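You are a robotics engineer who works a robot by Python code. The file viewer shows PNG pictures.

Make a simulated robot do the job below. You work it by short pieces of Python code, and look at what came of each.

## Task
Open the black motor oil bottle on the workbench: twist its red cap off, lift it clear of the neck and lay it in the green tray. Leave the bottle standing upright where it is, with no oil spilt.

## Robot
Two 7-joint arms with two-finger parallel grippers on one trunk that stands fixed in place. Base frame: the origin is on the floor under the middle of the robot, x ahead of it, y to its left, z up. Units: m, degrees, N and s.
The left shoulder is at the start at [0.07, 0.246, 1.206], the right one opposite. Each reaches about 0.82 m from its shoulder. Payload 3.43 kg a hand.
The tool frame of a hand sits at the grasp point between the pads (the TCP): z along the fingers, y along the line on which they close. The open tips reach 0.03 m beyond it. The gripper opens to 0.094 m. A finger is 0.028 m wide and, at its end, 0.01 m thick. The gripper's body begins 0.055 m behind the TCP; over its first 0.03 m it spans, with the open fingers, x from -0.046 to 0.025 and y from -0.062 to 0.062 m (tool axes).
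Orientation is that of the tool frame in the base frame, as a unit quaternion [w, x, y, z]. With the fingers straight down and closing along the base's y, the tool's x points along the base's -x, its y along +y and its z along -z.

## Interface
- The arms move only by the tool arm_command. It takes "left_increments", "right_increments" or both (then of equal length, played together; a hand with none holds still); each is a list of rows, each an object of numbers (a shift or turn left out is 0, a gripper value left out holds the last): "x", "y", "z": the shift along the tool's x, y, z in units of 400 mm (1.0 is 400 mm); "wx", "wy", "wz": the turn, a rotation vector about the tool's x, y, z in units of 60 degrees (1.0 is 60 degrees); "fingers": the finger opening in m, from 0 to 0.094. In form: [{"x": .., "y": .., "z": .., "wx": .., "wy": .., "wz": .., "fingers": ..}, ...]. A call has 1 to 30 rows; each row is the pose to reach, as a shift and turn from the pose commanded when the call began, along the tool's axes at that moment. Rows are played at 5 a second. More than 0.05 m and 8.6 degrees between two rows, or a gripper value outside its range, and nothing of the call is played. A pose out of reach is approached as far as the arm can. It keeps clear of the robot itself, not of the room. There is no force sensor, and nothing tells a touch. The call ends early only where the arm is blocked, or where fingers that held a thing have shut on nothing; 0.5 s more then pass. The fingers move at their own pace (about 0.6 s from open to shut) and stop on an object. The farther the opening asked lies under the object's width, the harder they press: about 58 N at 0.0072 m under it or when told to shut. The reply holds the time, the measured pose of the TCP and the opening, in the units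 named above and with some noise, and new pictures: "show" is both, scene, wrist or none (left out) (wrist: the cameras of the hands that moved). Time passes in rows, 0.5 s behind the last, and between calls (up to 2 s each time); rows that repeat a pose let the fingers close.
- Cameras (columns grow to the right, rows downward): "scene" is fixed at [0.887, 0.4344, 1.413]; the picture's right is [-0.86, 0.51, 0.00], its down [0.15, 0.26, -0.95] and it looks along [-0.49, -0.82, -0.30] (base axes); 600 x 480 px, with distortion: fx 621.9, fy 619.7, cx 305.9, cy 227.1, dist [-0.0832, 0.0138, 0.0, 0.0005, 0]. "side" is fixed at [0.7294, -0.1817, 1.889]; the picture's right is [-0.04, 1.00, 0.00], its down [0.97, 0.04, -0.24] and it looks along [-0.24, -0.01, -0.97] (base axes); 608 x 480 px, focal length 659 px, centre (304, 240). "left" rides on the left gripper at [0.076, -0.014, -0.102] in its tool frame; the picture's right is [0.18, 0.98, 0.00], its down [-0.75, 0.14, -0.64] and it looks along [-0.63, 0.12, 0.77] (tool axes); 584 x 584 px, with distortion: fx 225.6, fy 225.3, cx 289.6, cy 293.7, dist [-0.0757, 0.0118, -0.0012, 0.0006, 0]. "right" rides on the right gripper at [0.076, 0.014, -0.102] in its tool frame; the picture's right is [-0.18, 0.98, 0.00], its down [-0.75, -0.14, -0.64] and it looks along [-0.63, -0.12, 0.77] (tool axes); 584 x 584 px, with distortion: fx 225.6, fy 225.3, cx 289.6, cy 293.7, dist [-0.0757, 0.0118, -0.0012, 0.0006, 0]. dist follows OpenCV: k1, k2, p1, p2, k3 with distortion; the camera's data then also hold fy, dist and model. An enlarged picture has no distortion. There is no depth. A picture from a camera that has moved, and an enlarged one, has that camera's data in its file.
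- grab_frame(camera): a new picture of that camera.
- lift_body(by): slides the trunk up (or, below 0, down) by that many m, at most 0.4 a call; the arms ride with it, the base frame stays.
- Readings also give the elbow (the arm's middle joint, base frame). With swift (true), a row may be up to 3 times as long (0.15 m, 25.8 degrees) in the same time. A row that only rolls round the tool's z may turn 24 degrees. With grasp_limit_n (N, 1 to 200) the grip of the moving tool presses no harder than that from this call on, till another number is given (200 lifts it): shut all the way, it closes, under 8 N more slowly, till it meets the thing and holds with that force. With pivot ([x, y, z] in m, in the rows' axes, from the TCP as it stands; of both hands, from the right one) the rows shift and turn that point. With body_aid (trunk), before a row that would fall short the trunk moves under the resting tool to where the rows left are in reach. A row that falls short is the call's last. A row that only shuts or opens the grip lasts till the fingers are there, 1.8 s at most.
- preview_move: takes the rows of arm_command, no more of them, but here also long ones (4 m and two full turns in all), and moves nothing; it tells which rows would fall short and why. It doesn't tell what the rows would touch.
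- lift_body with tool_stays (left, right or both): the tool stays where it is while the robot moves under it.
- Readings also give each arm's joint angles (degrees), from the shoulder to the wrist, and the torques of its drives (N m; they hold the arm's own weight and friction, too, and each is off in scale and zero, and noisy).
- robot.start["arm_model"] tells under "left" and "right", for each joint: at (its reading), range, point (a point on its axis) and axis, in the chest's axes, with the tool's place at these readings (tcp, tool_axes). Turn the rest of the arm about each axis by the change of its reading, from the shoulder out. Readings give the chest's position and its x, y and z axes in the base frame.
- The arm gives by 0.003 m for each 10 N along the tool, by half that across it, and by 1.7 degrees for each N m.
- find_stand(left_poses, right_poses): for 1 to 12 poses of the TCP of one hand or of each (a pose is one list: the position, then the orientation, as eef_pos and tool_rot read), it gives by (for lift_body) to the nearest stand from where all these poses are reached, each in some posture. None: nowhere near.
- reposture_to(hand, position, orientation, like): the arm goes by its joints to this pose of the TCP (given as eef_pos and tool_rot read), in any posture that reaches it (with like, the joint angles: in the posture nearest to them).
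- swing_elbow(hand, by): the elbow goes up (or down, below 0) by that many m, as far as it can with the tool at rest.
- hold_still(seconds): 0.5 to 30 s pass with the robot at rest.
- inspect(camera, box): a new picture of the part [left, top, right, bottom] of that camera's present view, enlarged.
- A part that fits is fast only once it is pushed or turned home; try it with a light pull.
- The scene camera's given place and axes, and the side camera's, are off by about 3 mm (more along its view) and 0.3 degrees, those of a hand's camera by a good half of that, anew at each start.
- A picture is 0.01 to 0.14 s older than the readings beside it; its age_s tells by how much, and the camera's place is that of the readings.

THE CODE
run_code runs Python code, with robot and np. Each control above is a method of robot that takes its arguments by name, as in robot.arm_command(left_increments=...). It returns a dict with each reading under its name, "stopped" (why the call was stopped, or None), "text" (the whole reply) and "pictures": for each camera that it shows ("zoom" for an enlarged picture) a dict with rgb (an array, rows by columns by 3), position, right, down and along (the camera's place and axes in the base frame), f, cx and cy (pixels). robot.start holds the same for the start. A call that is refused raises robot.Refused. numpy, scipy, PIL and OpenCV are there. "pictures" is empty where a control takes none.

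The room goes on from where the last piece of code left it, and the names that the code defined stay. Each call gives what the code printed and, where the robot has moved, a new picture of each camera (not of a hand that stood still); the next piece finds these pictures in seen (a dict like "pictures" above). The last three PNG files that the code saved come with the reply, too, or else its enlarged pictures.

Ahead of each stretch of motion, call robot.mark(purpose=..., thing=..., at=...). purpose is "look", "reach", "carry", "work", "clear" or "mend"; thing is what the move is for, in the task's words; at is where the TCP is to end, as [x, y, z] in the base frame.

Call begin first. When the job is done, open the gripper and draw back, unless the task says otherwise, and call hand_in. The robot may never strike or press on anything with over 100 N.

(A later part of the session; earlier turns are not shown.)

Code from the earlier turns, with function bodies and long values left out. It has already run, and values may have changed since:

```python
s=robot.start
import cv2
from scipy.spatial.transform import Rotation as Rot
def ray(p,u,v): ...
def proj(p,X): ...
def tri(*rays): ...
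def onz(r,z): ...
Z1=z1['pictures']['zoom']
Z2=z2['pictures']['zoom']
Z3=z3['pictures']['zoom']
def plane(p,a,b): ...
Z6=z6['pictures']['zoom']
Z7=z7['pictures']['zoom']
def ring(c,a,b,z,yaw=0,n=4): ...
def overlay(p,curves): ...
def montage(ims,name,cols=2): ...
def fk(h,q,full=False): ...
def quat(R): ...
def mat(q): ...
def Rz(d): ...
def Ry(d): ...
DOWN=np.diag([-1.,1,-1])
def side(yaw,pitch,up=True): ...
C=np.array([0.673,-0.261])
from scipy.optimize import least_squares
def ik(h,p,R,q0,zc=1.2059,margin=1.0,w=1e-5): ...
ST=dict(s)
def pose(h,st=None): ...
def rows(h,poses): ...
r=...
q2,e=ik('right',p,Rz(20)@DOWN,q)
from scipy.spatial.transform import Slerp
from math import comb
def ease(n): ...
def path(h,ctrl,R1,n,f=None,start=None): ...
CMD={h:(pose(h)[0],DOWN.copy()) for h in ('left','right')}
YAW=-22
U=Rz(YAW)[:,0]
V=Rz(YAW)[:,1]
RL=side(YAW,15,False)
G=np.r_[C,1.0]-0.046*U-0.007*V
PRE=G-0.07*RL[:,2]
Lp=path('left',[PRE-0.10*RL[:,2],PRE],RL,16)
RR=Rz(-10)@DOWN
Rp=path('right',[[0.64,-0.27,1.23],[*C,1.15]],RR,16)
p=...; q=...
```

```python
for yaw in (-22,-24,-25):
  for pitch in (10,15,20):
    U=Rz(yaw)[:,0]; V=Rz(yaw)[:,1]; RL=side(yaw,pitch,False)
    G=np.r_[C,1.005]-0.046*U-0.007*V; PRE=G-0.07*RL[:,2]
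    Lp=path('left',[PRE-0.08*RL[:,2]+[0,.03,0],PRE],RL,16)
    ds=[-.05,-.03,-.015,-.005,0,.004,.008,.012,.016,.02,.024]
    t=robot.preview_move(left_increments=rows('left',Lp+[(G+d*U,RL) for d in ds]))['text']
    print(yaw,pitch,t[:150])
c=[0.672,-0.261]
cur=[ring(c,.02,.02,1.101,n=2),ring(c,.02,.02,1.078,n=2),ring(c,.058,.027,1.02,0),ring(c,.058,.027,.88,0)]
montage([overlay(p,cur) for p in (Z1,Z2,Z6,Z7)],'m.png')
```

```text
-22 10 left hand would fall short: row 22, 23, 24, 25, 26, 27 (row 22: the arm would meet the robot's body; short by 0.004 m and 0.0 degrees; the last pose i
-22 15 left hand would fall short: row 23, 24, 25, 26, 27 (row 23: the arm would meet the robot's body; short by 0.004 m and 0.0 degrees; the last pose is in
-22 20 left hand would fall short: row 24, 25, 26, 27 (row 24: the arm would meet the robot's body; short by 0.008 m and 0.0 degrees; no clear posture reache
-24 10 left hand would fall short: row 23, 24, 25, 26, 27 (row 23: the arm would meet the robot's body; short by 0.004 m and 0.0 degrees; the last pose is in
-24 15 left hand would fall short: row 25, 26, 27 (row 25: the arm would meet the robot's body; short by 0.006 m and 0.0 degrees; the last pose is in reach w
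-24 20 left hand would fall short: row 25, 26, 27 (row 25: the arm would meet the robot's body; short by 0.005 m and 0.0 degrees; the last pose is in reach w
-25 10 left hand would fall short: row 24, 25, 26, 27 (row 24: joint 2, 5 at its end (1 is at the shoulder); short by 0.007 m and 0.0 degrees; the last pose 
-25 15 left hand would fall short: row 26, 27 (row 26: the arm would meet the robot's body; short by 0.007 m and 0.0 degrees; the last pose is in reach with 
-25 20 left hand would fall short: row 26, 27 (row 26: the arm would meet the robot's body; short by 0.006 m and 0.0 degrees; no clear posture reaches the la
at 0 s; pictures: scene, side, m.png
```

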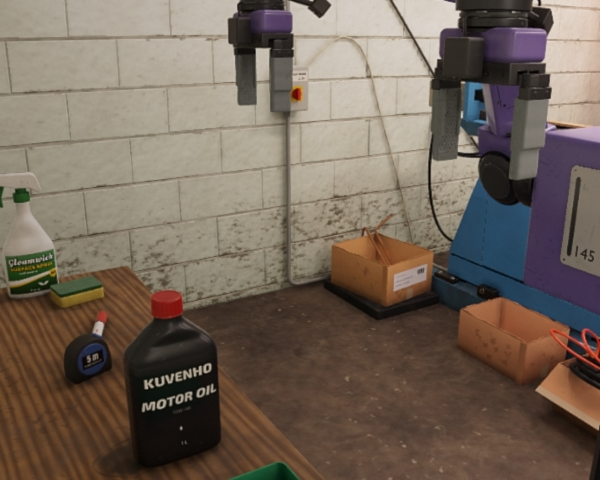

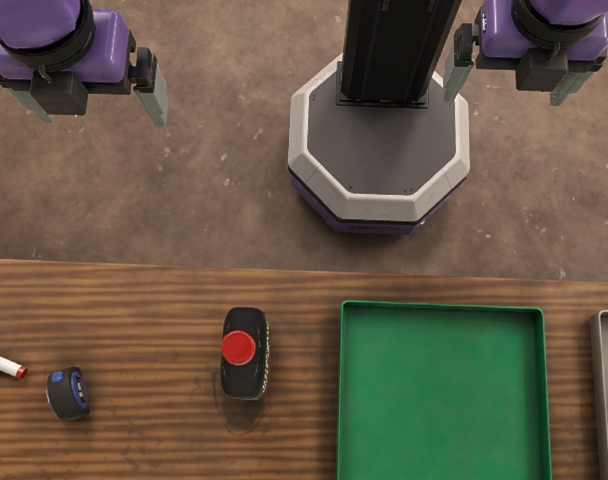

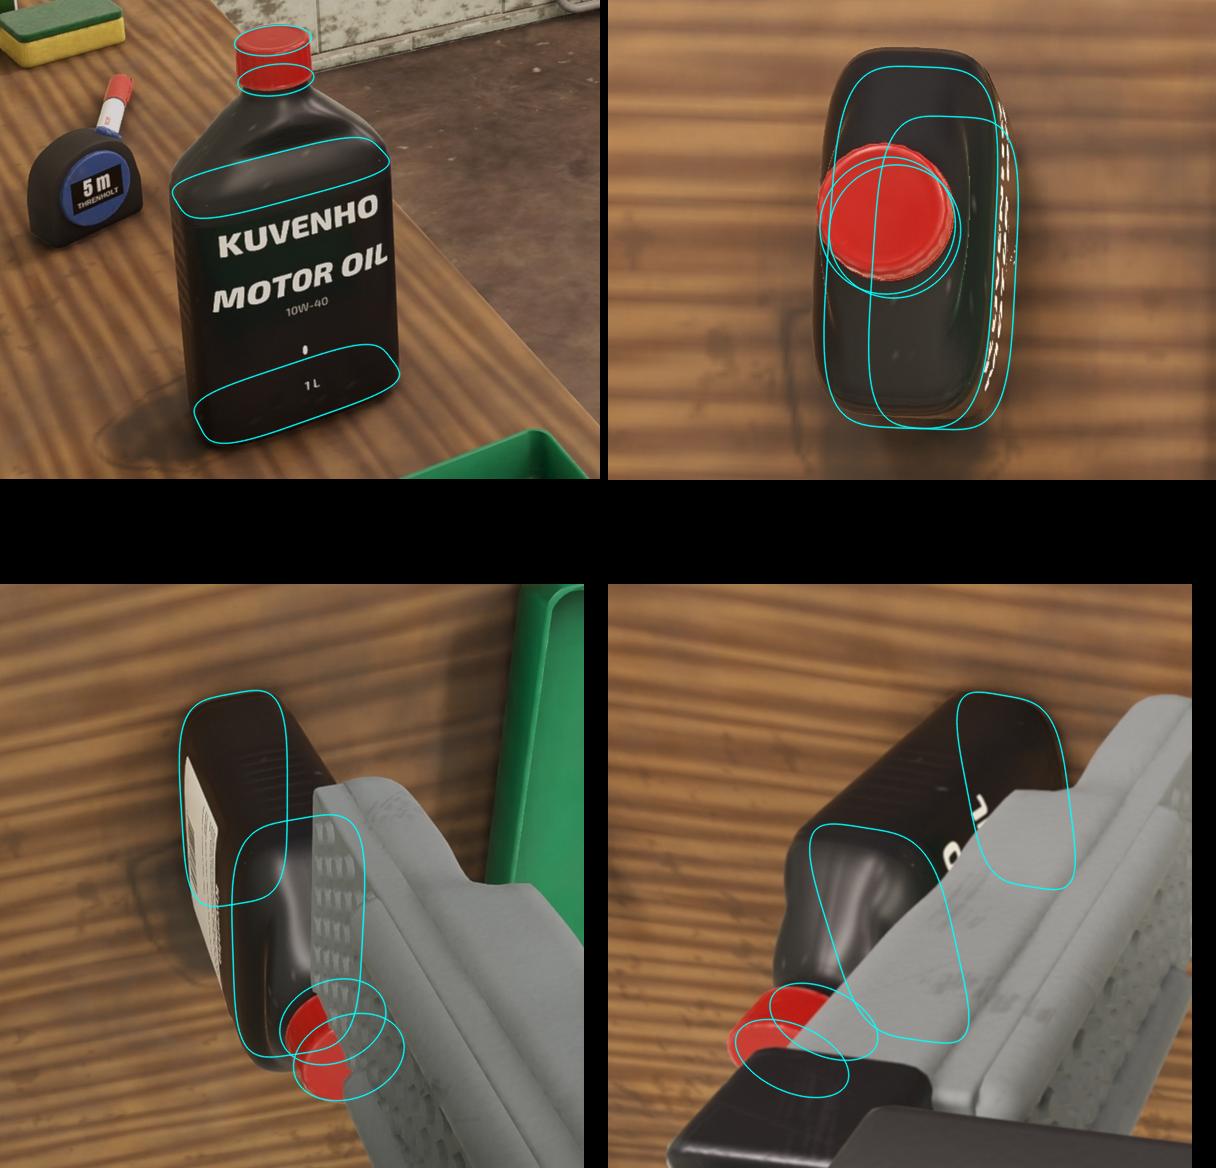

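```python
C=np.array([0.673,-0.262])
YAW=-23; U=Rz(YAW)[:,0]; V=Rz(YAW)[:,1]; RL=side(YAW,16,False)
G=np.r_[C,1.005]-0.046*U-0.008*V; PRE=G-0.07*RL[:,2]
Lp=path('left',[PRE-0.08*RL[:,2]+[0,.03,0],PRE],RL,16)
RR=Rz(-10)@DOWN
Rp=path('right',[[0.64,-0.27,1.23],[*C,1.15]],RR,16)
def show(r):
    global ST
    ST=r
    print('stopped',r['stopped'],'t',r['clock'],'chest',r.get('chest position'))
    for h in ('left','right'):
        p,R=pose(h,r); pc,Rc=CMD[h]
        print(h,p,'err mm',((p-pc)*1e3).round(1),'deg',np.degrees(Rot.from_matrix(R@Rc.T).as_rotvec()).round(1),'w',r[h+'_width'],'\n  q',r[h+'_joint angles'],'\n  tau',r[h+'_joint torques'])
def go(L=None,R=None,**kw):
    a={}
    if L: a['left_increments']=rows('left',L)
    if R: a['right_increments']=rows('right',R)
    pv=robot.preview_move(**a)
    if 'every row is in reach' not in pv['text']:
        print('NOT MOVED',pv['text']); return None
    r=robot.arm_command(**a,**kw)
    if L: CMD['left']=(np.array(L[-1][0]),L[-1][1])
    if R: CMD['right']=(np.array(R[-1][0]),R[-1][1])
    show(r); return r
robot.mark(purpose='reach',thing='black motor oil bottle and its red cap',at=[float(x) for x in PRE])
r=go(Lp,Rp)
```

```text
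stopped None t 4.6 chest [-0.0008, -0.0001, 1.2058]
left [ 0.5655 -0.2232  1.0242] err mm [-0.1  1.9 -0.1] deg [ 0.1 -0.1 -0. ] w 0.0941 
  q [99.6, -16.9, 58.3, 75.2, -141.1, -67.2, 134.0] 
  tau [14.33, 2.63, 6.62, -4.18, -0.66, -0.64, 0.03]
right [ 0.6737 -0.2612  1.1502] err mm [0.7 0.8 0.2] deg [0.  0.  0.2] w 0.094 
  q [118.5, 1.0, -1.8, 29.9, 146.8, 107.6, 153.7] 
  tau [19.42, 0.52, -0.45, -9.47, 0.16, -0.13, 0.0]
at 5 s; pictures: scene, right, left, side
```

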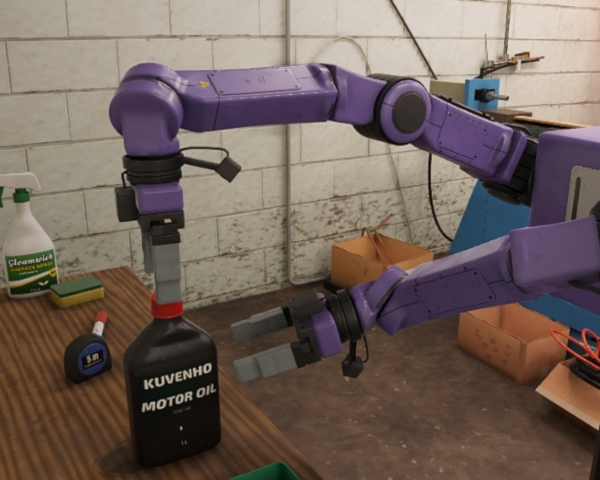

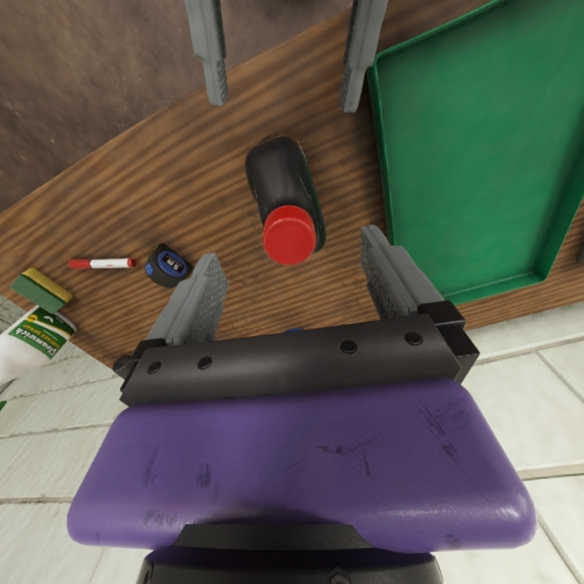

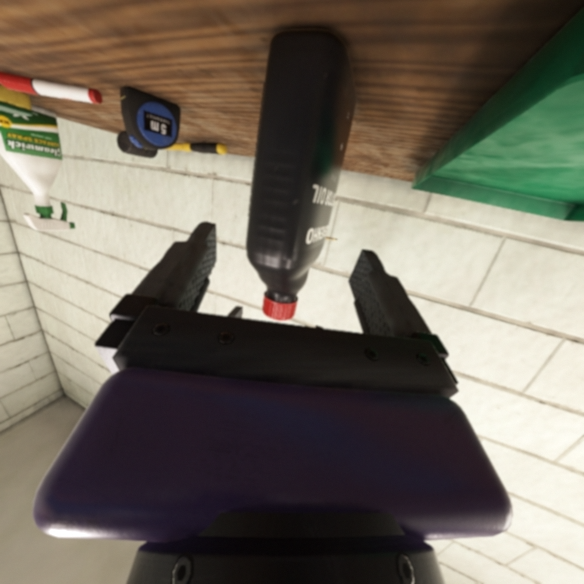

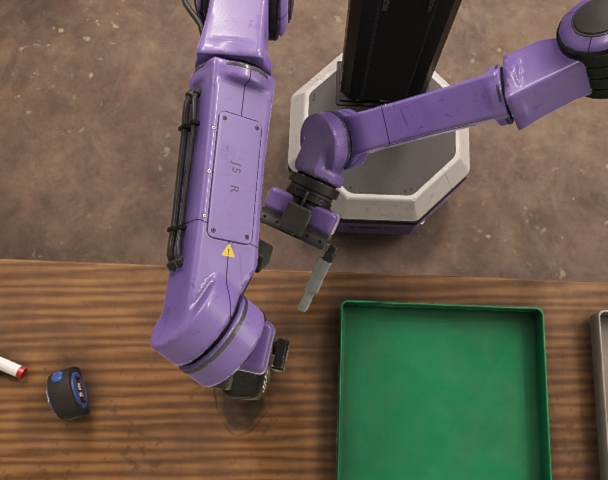

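```python
A1=robot.inspect(camera='right',box=[210,120,370,280])['pictures']['zoom']
A2=robot.inspect(camera='left',box=[150,20,460,330])['pictures']['zoom']
A3=robot.inspect(camera='left',box=[230,240,330,340])['pictures']['zoom']
c=C
cur=[ring(c,.02,.02,1.101,n=2),ring(c,.02,.02,1.078,n=2),ring(c,.058,.028,1.02,0),ring(c,.058,.028,.88,0)]
montage([overlay(p,cur) for p in (A1,A2,A3)]+[A3['rgb']],'m.png')
```

```text
at 5 s; pictures: m.png
```

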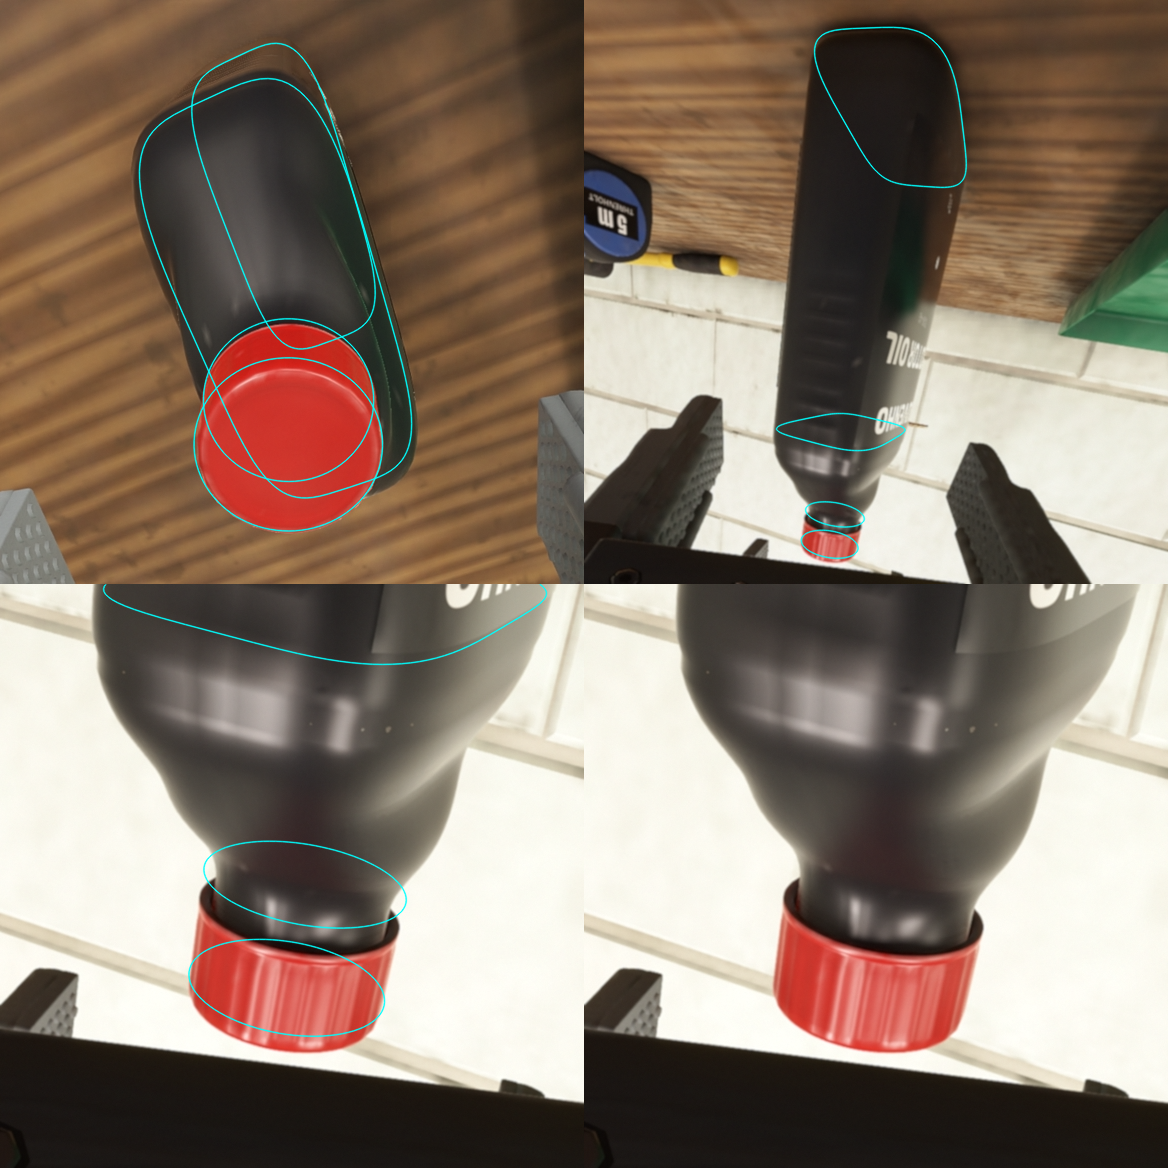

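```python
def redhull(p,near=None):
    im=p['rgb'].astype(float); R_,G_,B_=im[...,0],im[...,1],im[...,2]
    m=((R_>1.35*G_)&(R_>1.35*B_)&(R_>90)&(B_>0.78*G_)|((R_>2.6*G_)&(R_>80))).astype(np.uint8)
    m=cv2.morphologyEx(m,cv2.MORPH_OPEN,np.ones((3,3)))
    m=cv2.morphologyEx(m,cv2.MORPH_CLOSE,np.ones((9,9)))
    n,lab,st,cen=cv2.connectedComponentsWithStats(m)
    k=1+np.argmax(st[1:,4]); ys,xs=np.nonzero(lab==k)
    return cv2.convexHull(np.c_[xs,ys].astype(np.int32))[:,0].astype(float)
ang=np.linspace(0,2*np.pi,36,endpoint=False); D=np.c_[np.cos(ang),np.sin(ang)]
def capmodel(x):
    c=x[:2]; z0,z1,r=x[2:5]
    return [ring(c,r,r,z0,n=2),ring(c,r-.0005,r-.0005,z1-.0015,n=2),ring(c,r-.002,r-.002,z1,n=2)]
def sup(p,x): return (proj(p,np.vstack(capmodel(x)))@D.T).max(0)
H={k:(redhull(p)@D.T).max(0) for k,p in dict(A1=A1,A3=A3,Z3=Z3,Z2=Z2).items()}
def res(x):
    o=[(sup(A1,x)-H['A1'])/A1['f']*.17, ((sup(A3,x)-H['A3'])/A3['f']*.26)[D[:,1]>-0.3]]
    o.append((sup(Z3,x)+D@x[5:7]*1e3-H['Z3'])/Z3['f']*.77)
    o.append((sup(Z2,x)+D@x[7:9]*1e3-H['Z2'])/Z2['f']*.78)
    return np.concatenate(o)*1e3
f=least_squares(res,[*C,1.08,1.103,.02,0,0,0,0],x_scale=1e-3); print(f.x.round(4),np.std(f.fun))
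CAP=f.x.copy()
c=CAP[:2]
montage([overlay(p,capmodel(CAP)+[ring(c,.059,.029,1.028,0),ring(c,.059,.029,.882,0)]) for p in (A1,A2,A3)],'m.png',3)
```

```text
[ 0.6721 -0.2617  1.0839  1.1057  0.0198  0.0021  0.019  -0.0023 -0.0159] 0.29652257982782304
at 5 s; pictures: m.png
```

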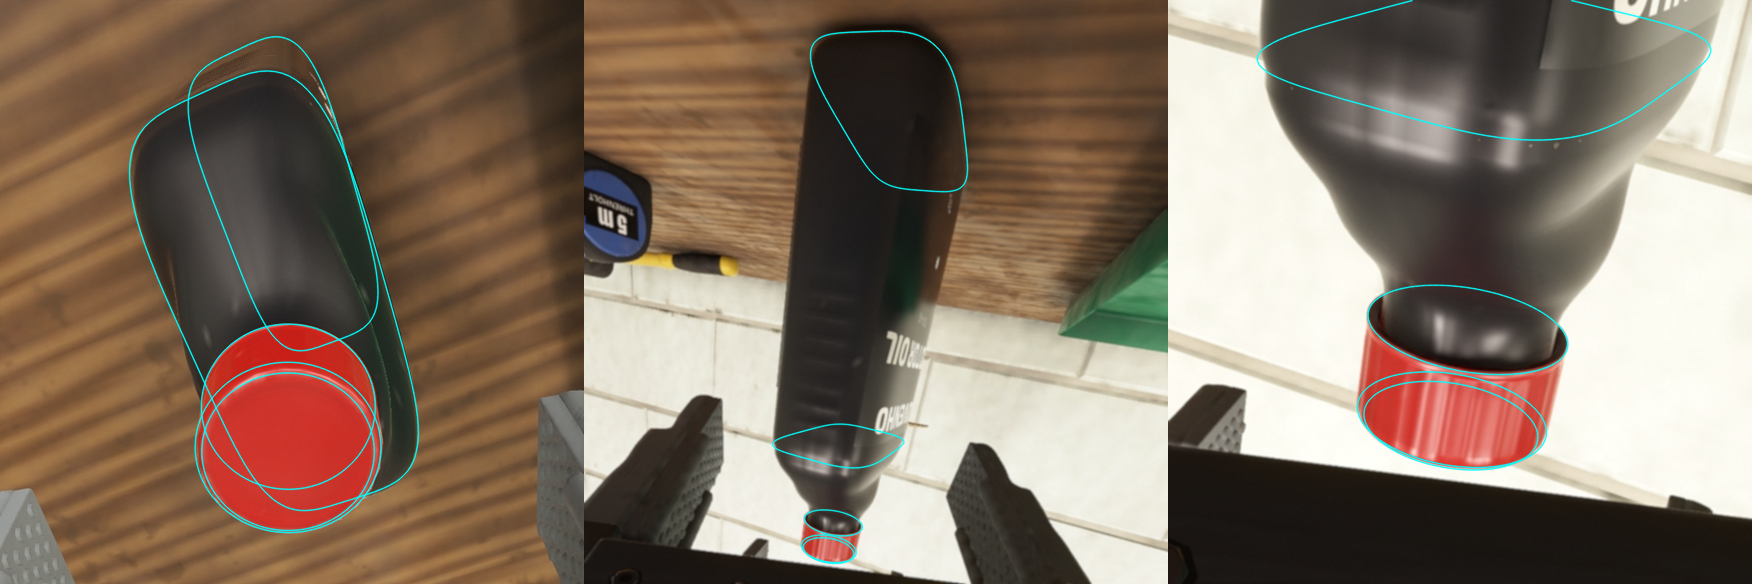

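```python
C=CAP[:2].copy()
G=np.r_[C,1.005]-0.044*U-0.008*V
Lp=path('left',[G],RL,7)
Lp[-1]=(G,RL,0.082)
Lp.append((G,RL,0.0))
robot.mark(purpose='reach',thing='black motor oil bottle',at=[float(x) for x in G])
r=go(L=Lp,grasp_limit_n=35)
if r:
    B1=robot.inspect(camera='right',box=[210,120,370,280])['pictures']['zoom']
    B2=robot.inspect(camera='scene',box=[90,280,270,480])['pictures']['zoom']
    cur=capmodel(CAP)+[ring(C,.058,.0285,1.028,0),ring(C,.058,.0285,.882,0)]
    montage([overlay(B1,cur),B2['rgb'],Z1['rgb']],'m.png',3)
```

```text
stopped None t 7.7 chest [-0.0006, 0.0003, 1.2062]
left [ 0.629  -0.2514  1.0052] err mm [0.6 0.5 0.2] deg [ 0.3 -0.   0.2] w 0.0609 
  q [81.7, -22.8, 69.2, 46.6, -154.6, -52.3, 113.1] 
  tau [14.9, -2.79, 5.84, -1.31, -0.53, 0.21, 0.03]
right [ 0.6738 -0.2609  1.1503] err mm [0.8 1.1 0.3] deg [0.  0.  0.2] w 0.094 
  q [118.6, 1.0, -1.7, 30.1, 146.8, 107.4, 153.8] 
  tau [19.45, 0.49, -0.45, -9.32, 0.16, -0.03, -0.07]
at 8 s; pictures: scene, left, side, m.png
```

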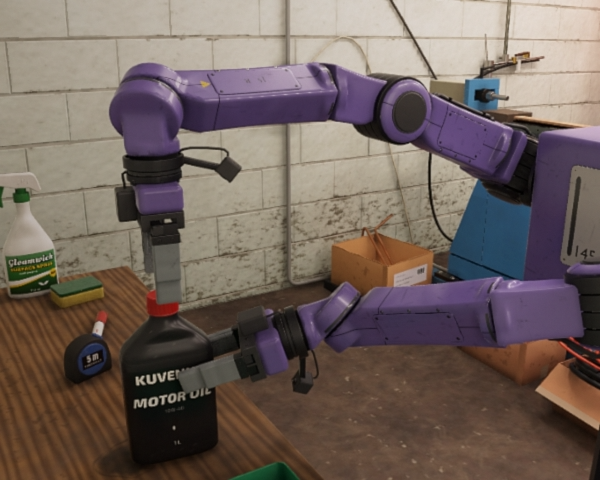

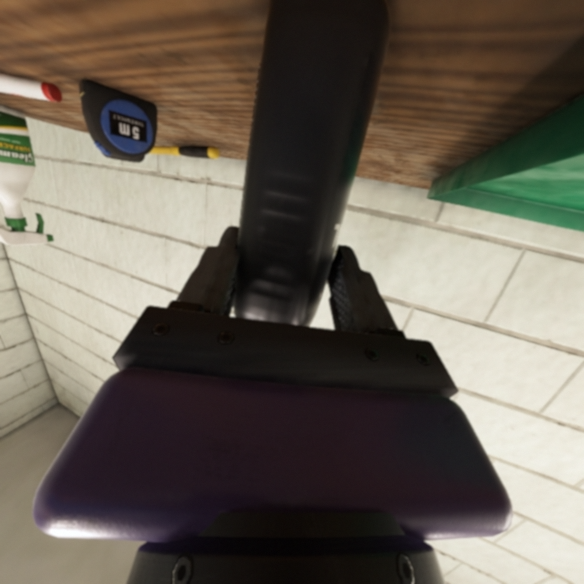

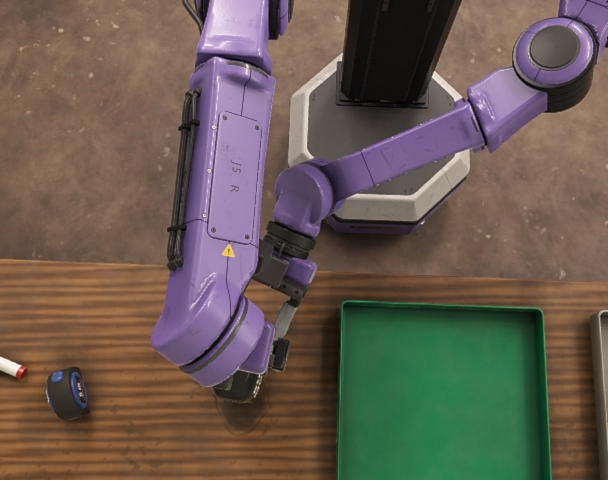

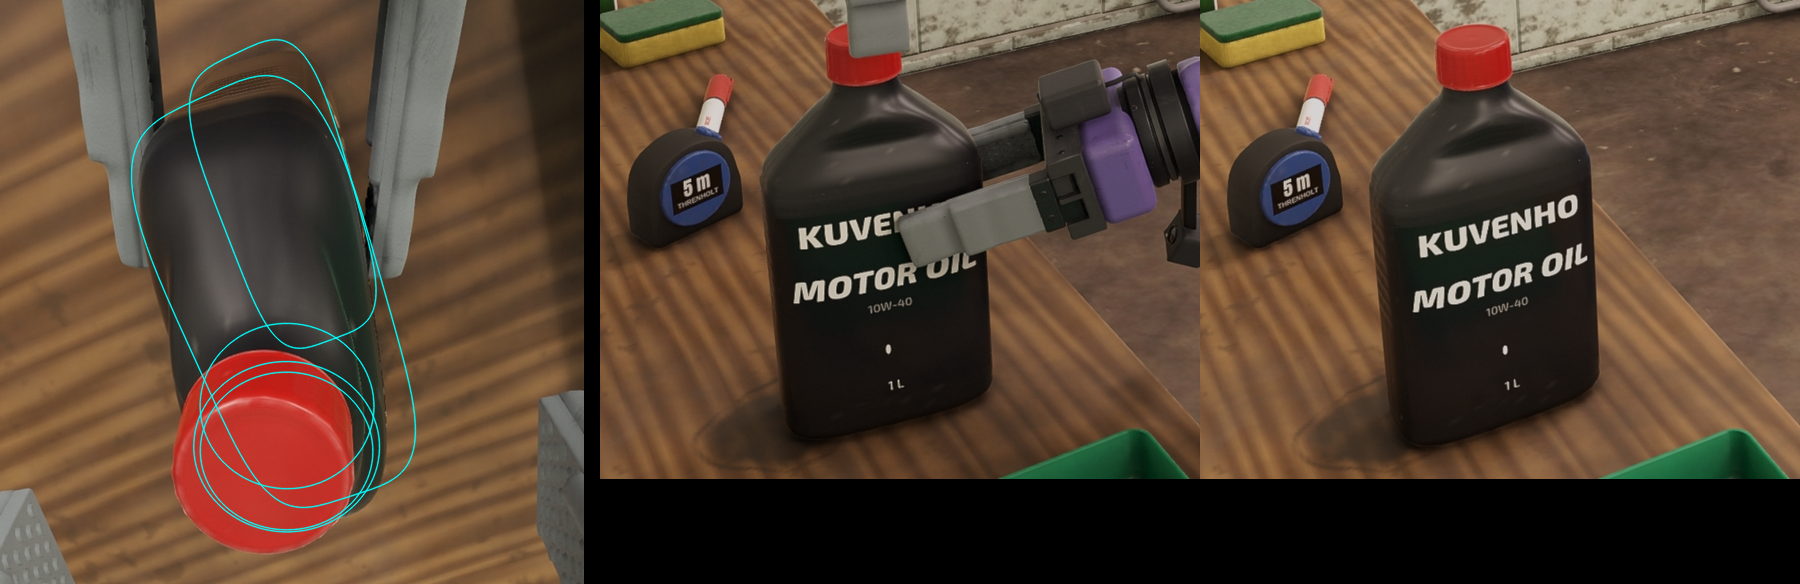

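```python
def fitcap(p,x0=None):
    x0=CAP if x0 is None else x0
    h=(redhull(p)@D.T).max(0)
    f=least_squares(lambda c:(sup(p,np.r_[c,x0[2:5]])-h),x0[:2],x_scale=1e-3)
    return f.x,np.std(f.fun)
print(fitcap(A1),fitcap(B1))
zz=robot.inspect(camera='right',box=[210,120,370,280]); B3=zz['pictures']['zoom']; print(zz['text'][:600])
print(fitcap(B3))
B4=robot.inspect(camera='scene',box=[90,280,270,480])['pictures']['zoom']
c=fitcap(B3)[0]
def body(c,yaw,dz=0): return [ring(c,.058,.0285,1.028+dz,yaw),ring(c,.058,.0285,.884+dz,yaw)]
montage([overlay(B3,capmodel(np.r_[c,CAP[2:5]])+body(c,-9)),overlay(B4,body(c,-9,-.003)),overlay(Z1,body(C,0,-.003))],'m.png',3)
```

```text
(array([ 0.6721015 , -0.26143914]), np.float64(0.4803142377157506)) (array([ 0.67565936, -0.26831166]), np.float64(0.3274648490281527))
3.45 times; it has an f, cx and cy of its own
(array([ 0.67565973, -0.26831101]), np.float64(0.3629782165620745))
at 8 s; pictures: m.png
```

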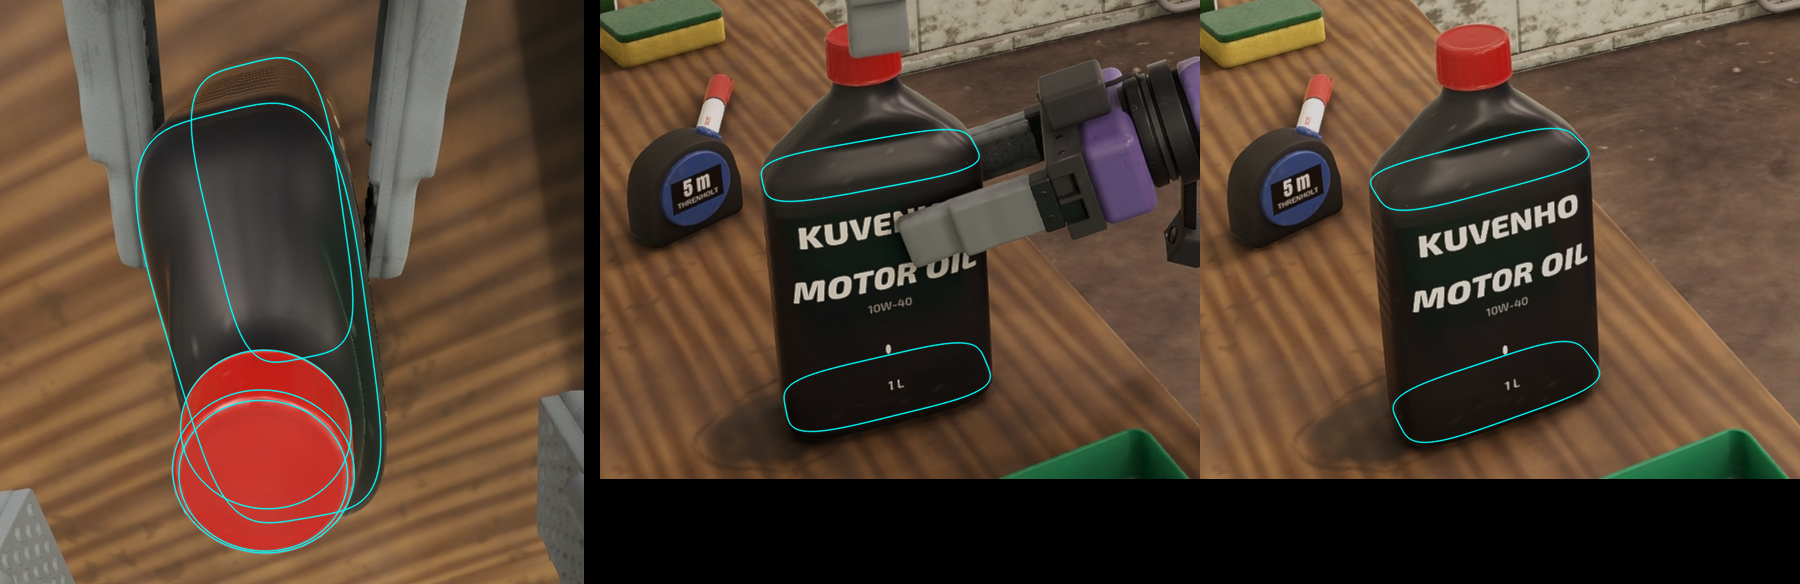

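```python
CC=np.array([0.6757,-0.2684])
CMD['right']=(CMD['right'][0]+[.0007,.0009,.0002],CMD['right'][1])
GZ=1.112
RR=Rz(-15)@DOWN
Rp=path('right',[[*CC,1.135],[*CC,GZ]],RR,5)
Rp=[(p,R,f) for (p,R,_),f in zip(Rp,[.088,.078,.068,.06,.054])]+[(np.r_[CC,GZ],RR,0.0)]
robot.mark(purpose='reach',thing='red cap',at=[*map(float,CC),GZ])
r=go(R=Rp,grasp_limit_n=55)
if r:
    B5=robot.inspect(camera='right',box=[210,150,380,320])['pictures']['zoom']
    B6=robot.inspect(camera='scene',box=[120,265,215,341])['pictures']['zoom']
    montage([overlay(B5,capmodel(np.r_[CC,CAP[2:5]])+body(CC,-9)),B6['rgb']],'m.png',2)
```

```text
stopped None t 10.0 chest [-0.0006, 0.0006, 1.2058]
left [ 0.6286 -0.2516  1.0051] err mm [0.2 0.3 0.1] deg [ 0.3 -0.1  0.3] w 0.0602 
  q [81.7, -22.9, 69.2, 46.6, -154.6, -52.5, 113.1] 
  tau [15.42, -3.01, 5.9, -1.66, -0.43, 0.13, 0.01]
right [ 0.6761 -0.2681  1.1126] err mm [0.4 0.3 0.6] deg [-0.1  0.  -0.2] w 0.0384 
  q [117.8, 3.1, 2.7, 35.0, 145.5, 99.6, 163.5] 
  tau [19.13, 0.11, -0.12, -8.65, 0.16, 0.18, -0.02]
at 10 s; pictures: scene, right, side, m.png
```

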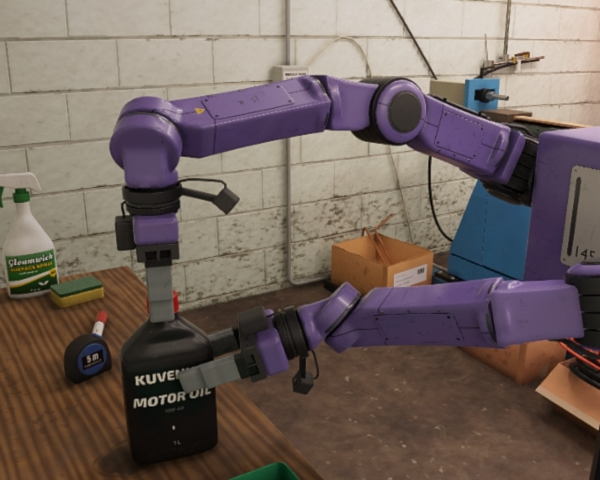

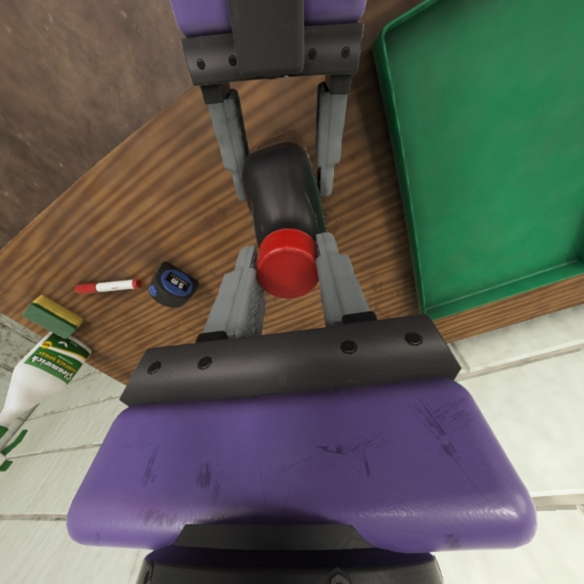

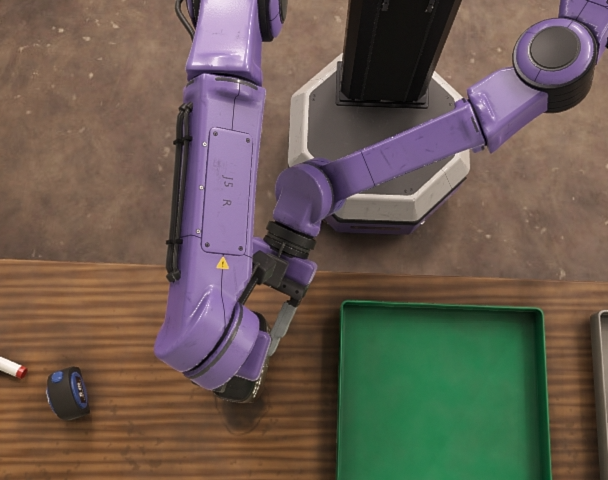

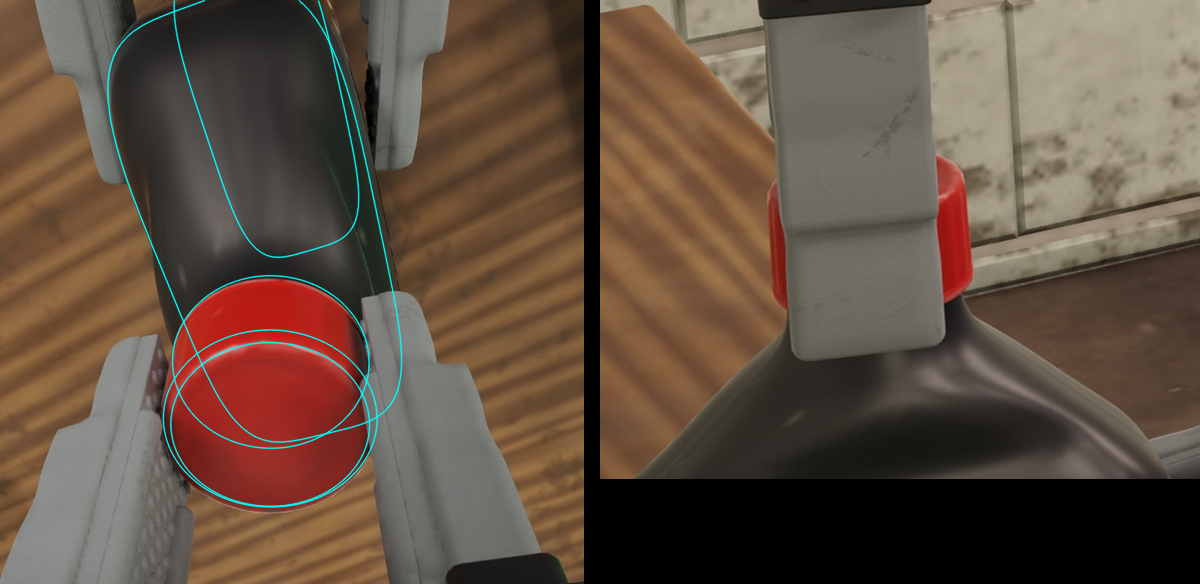

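```python
print(fitcap(B5))
def twist(deg,rise,n,dxy=(0,0),prof=None):
    p0,R0=CMD['right']; rs=[]
    for t in (ease(n) if prof is None else prof):
        d=R0.T@(np.array([dxy[0],dxy[1],rise])*t)/0.4
        rs.append(dict(x=float(d[0]),y=float(d[1]),z=float(d[2]),wz=float(-deg*t/60)))
    pv=robot.preview_move(right_increments=rs)
    if 'every row is in reach' not in pv['text']:
        print('NOT MOVED',pv['text']); return None
    r=robot.arm_command(right_increments=rs)
    CMD['right']=(p0+[dxy[0],dxy[1],rise],Rz(deg)@R0)
    show(r); return r
def look():
    a=robot.inspect(camera='right',box=[210,150,380,320])['pictures']['zoom']
    b=robot.inspect(camera='scene',box=[120,265,215,341])['pictures']['zoom']
    c=robot.inspect(camera='scene',box=[90,280,270,480])['pictures']['zoom']
    montage([a['rgb'],b['rgb'],overlay(c,body(CC,-9,-.003))],'m.png',3)
    return a,b,c
robot.mark(purpose='work',thing='red cap',at=[*map(float,CC),GZ+0.003])
r=twist(90,0.0007,9)
K1=look()
```

```text
(array([ 0.67621074, -0.26915107]), np.float64(3.233121311396519))
stopped None t 12.2 chest [-0.0009, 0.0006, 1.2059]
left [ 0.6293 -0.2517  1.0055] err mm [0.9 0.2 0.5] deg [ 0.1 -0.   0.3] w 0.0602 
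  q [81.6, -23.1, 69.2, 46.1, -154.6, -52.3, 113.2] 
  tau [14.29, -2.47, 5.42, -1.08, -0.41, 0.0, -0.08]
right [ 0.6754 -0.2661  1.1128] err mm [-0.3  2.3  0.1] deg [ 0.7 -0.7 -0.1] w 0.0384 
  q [118.1, 8.0, 16.5, 36.8, 132.1, 98.7, 78.1] 
  tau [18.62, 1.58, 0.0, -8.5, -0.84, -0.52, -0.1]
at 12 s; pictures: scene, right, side, m.png
```

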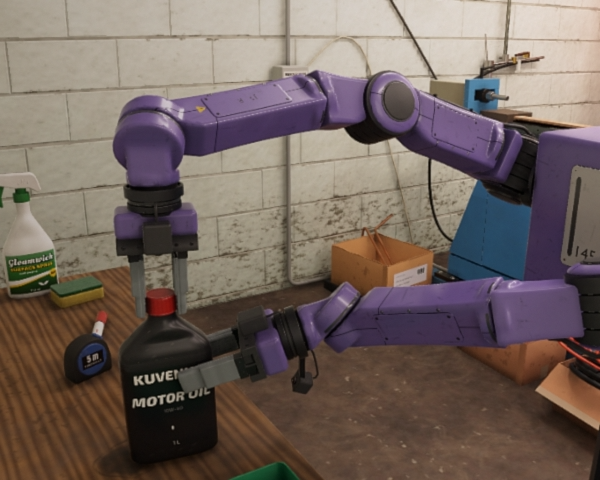

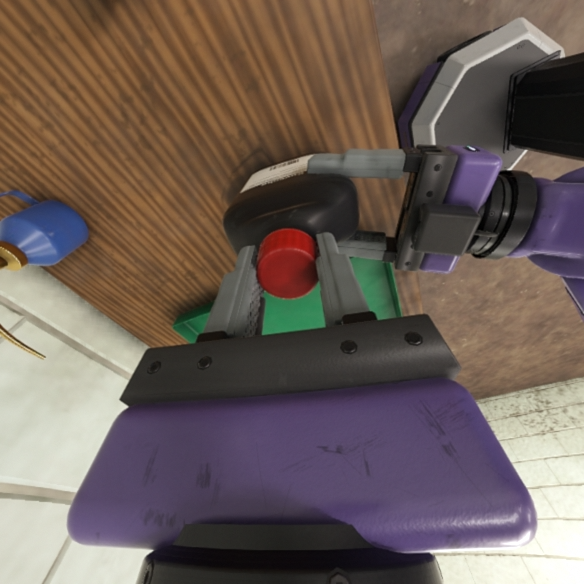

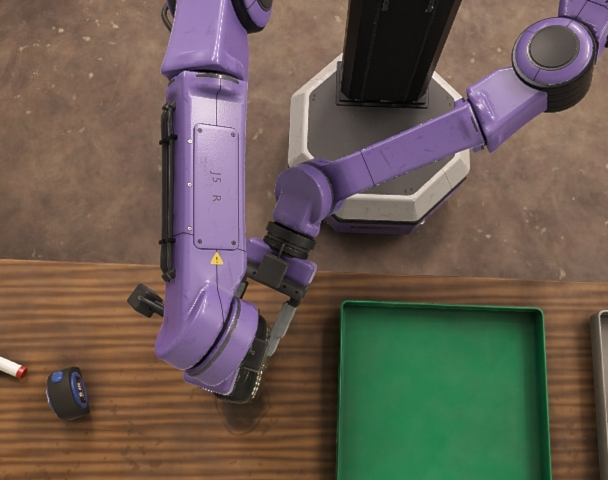

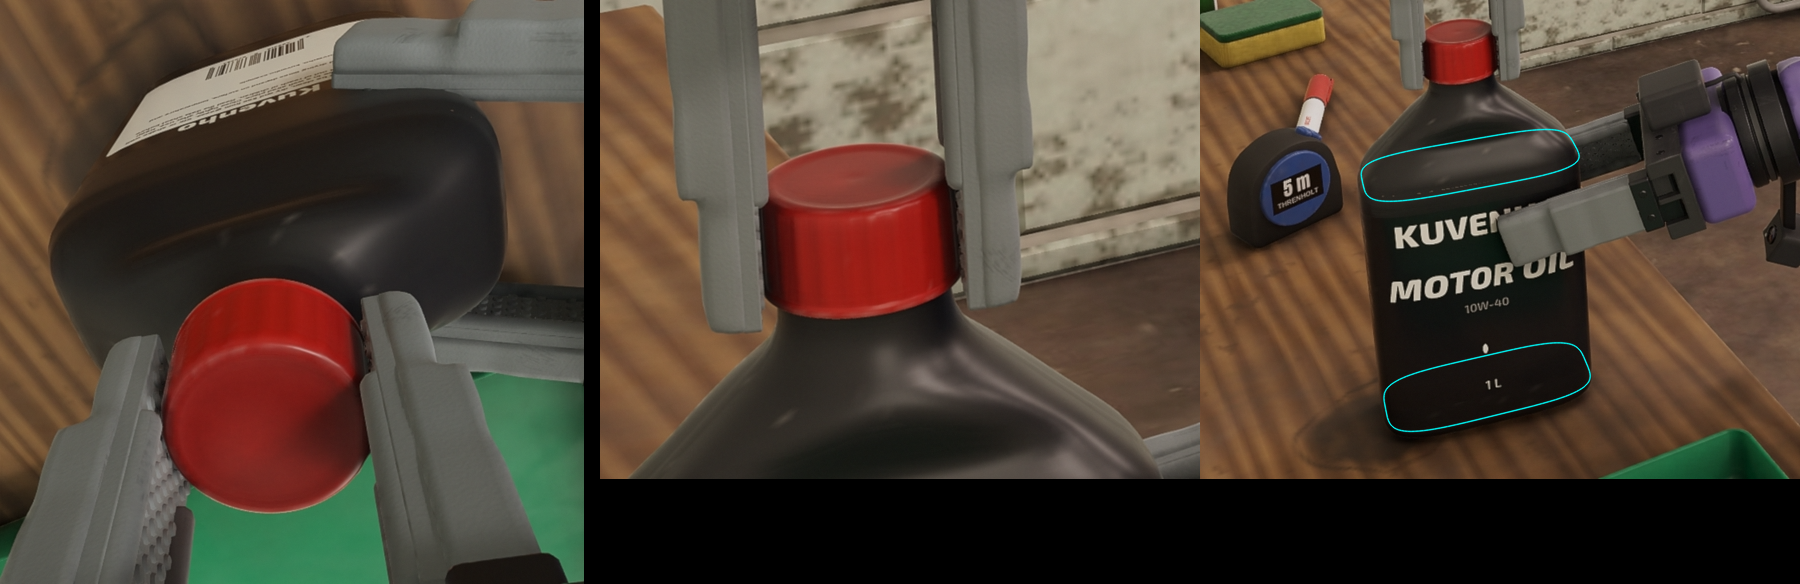

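```python
r=twist(230,0.0026,16,dxy=(0.0008,0.0012))
K2=look()
```

```text
stopped None t 15.8 chest [-0.0009, -0.0003, 1.2058]
left [ 0.6289 -0.2518  1.005 ] err mm [0.5 0.1 0. ] deg [-0.3  0.5  0.2] w 0.0594 
  q [81.8, -22.6, 69.3, 46.8, -154.7, -52.0, 113.5] 
  tau [14.84, -3.76, 5.6, -1.65, -0.67, 0.13, -0.43]
right [ 0.6759 -0.2687  1.1165] err mm [-0.6 -1.5  1.2] deg [-0.1 -0.2  0.1] w 0.0384 
  q [114.6, 12.5, 33.6, 34.3, 111.6, 104.3, -150.7] 
  tau [19.65, -2.75, 3.39, -7.15, 0.89, 0.16, -0.03]
at 16 s; pictures: scene, right, side, m.png
```

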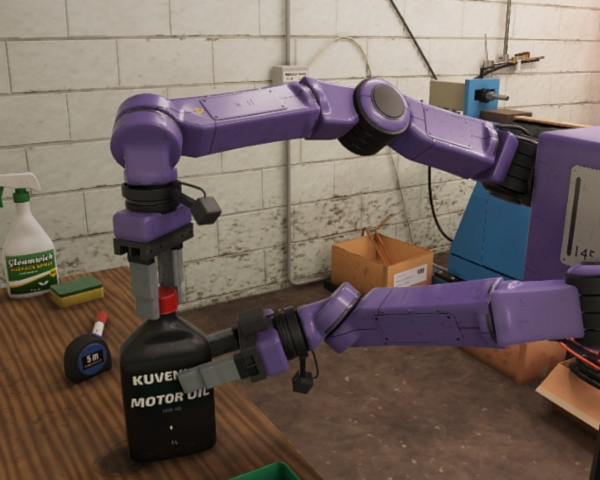

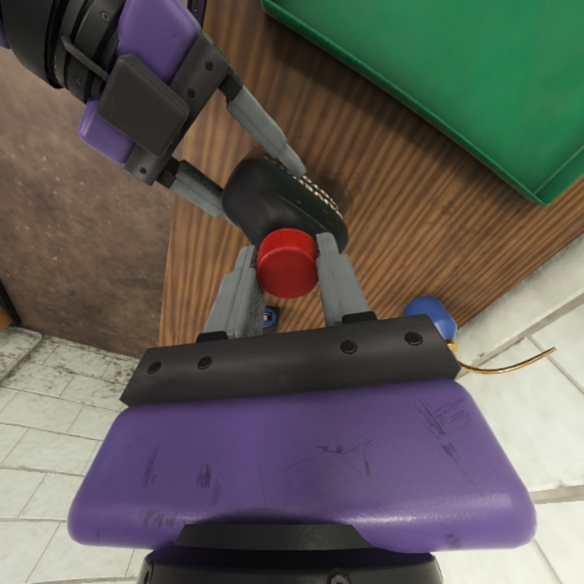

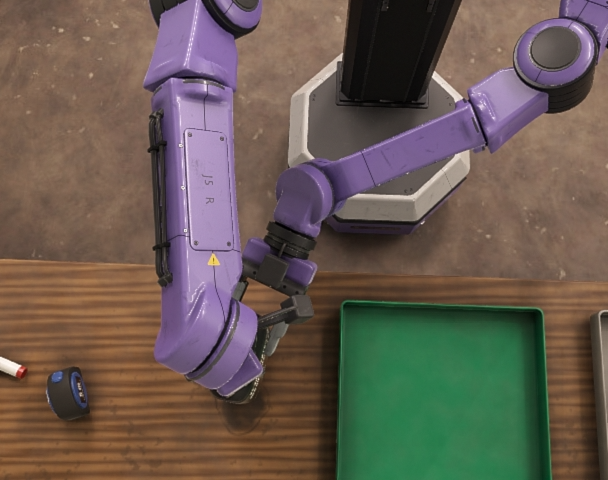

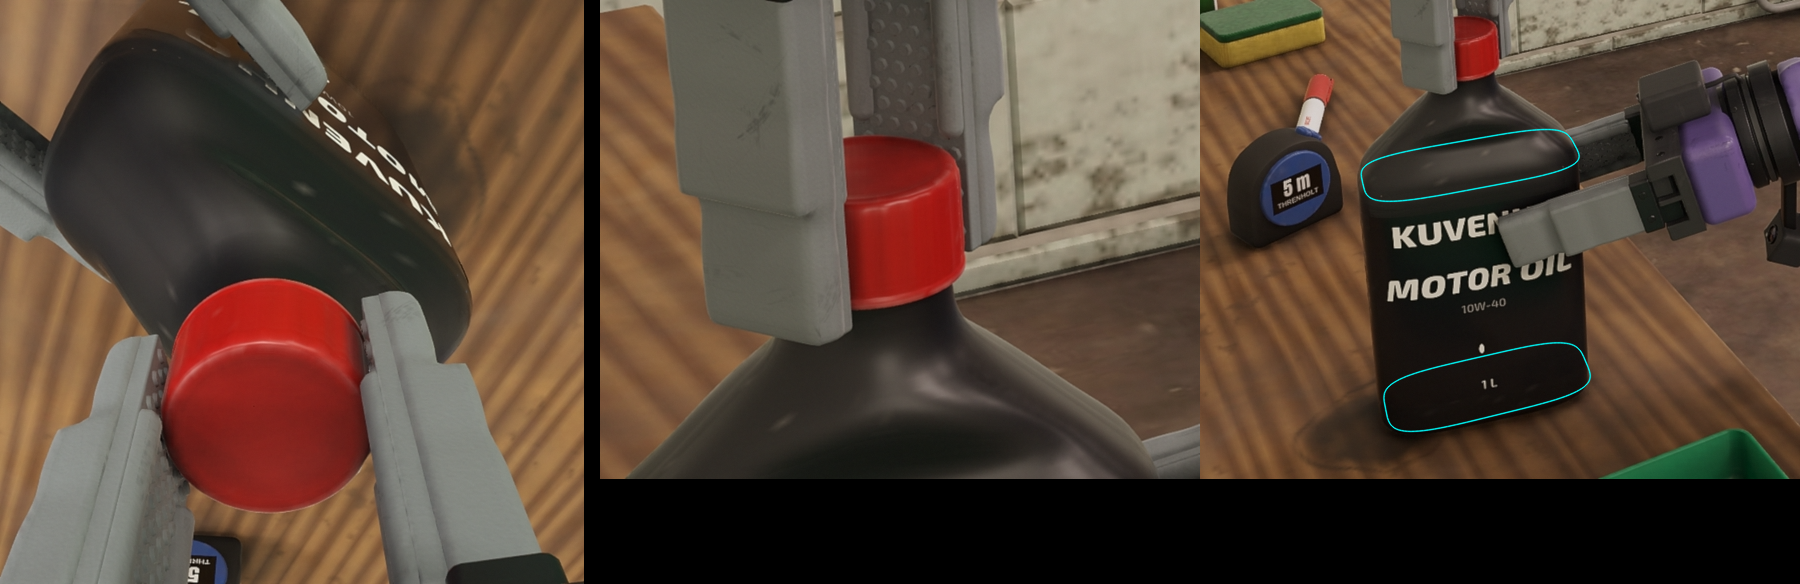

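```python
r=twist(12,0.005,3,dxy=(-0.0003,-0.0008))
K3=look()
montage([K2[1]['rgb'],K3[1]['rgb'],K2[2]['rgb'],K3[2]['rgb']],'m2.png')
```

```text
stopped None t 16.8 chest [-0.0008, -0.0, 1.2058]
left [ 0.6289 -0.2518  1.005 ] err mm [0.5 0.1 0. ] deg [-0.3  0.3  0.1] w 0.0594 
  q [81.8, -22.6, 69.3, 46.8, -154.7, -51.9, 113.5] 
  tau [15.44, -2.57, 5.47, -1.23, -0.8, -0.19, -0.23]
right [ 0.677  -0.2674  1.1208] err mm [0.8 0.6 0.5] deg [-0.3  0.1  0.1] w 0.0384 
  q [114.1, 11.9, 34.2, 32.3, 110.3, 106.4, -164.0] 
  tau [19.48, -2.99, 2.79, -7.73, 0.62, 0.22, -0.04]
at 17 s; pictures: scene, right, side, m.png, m2.png
```

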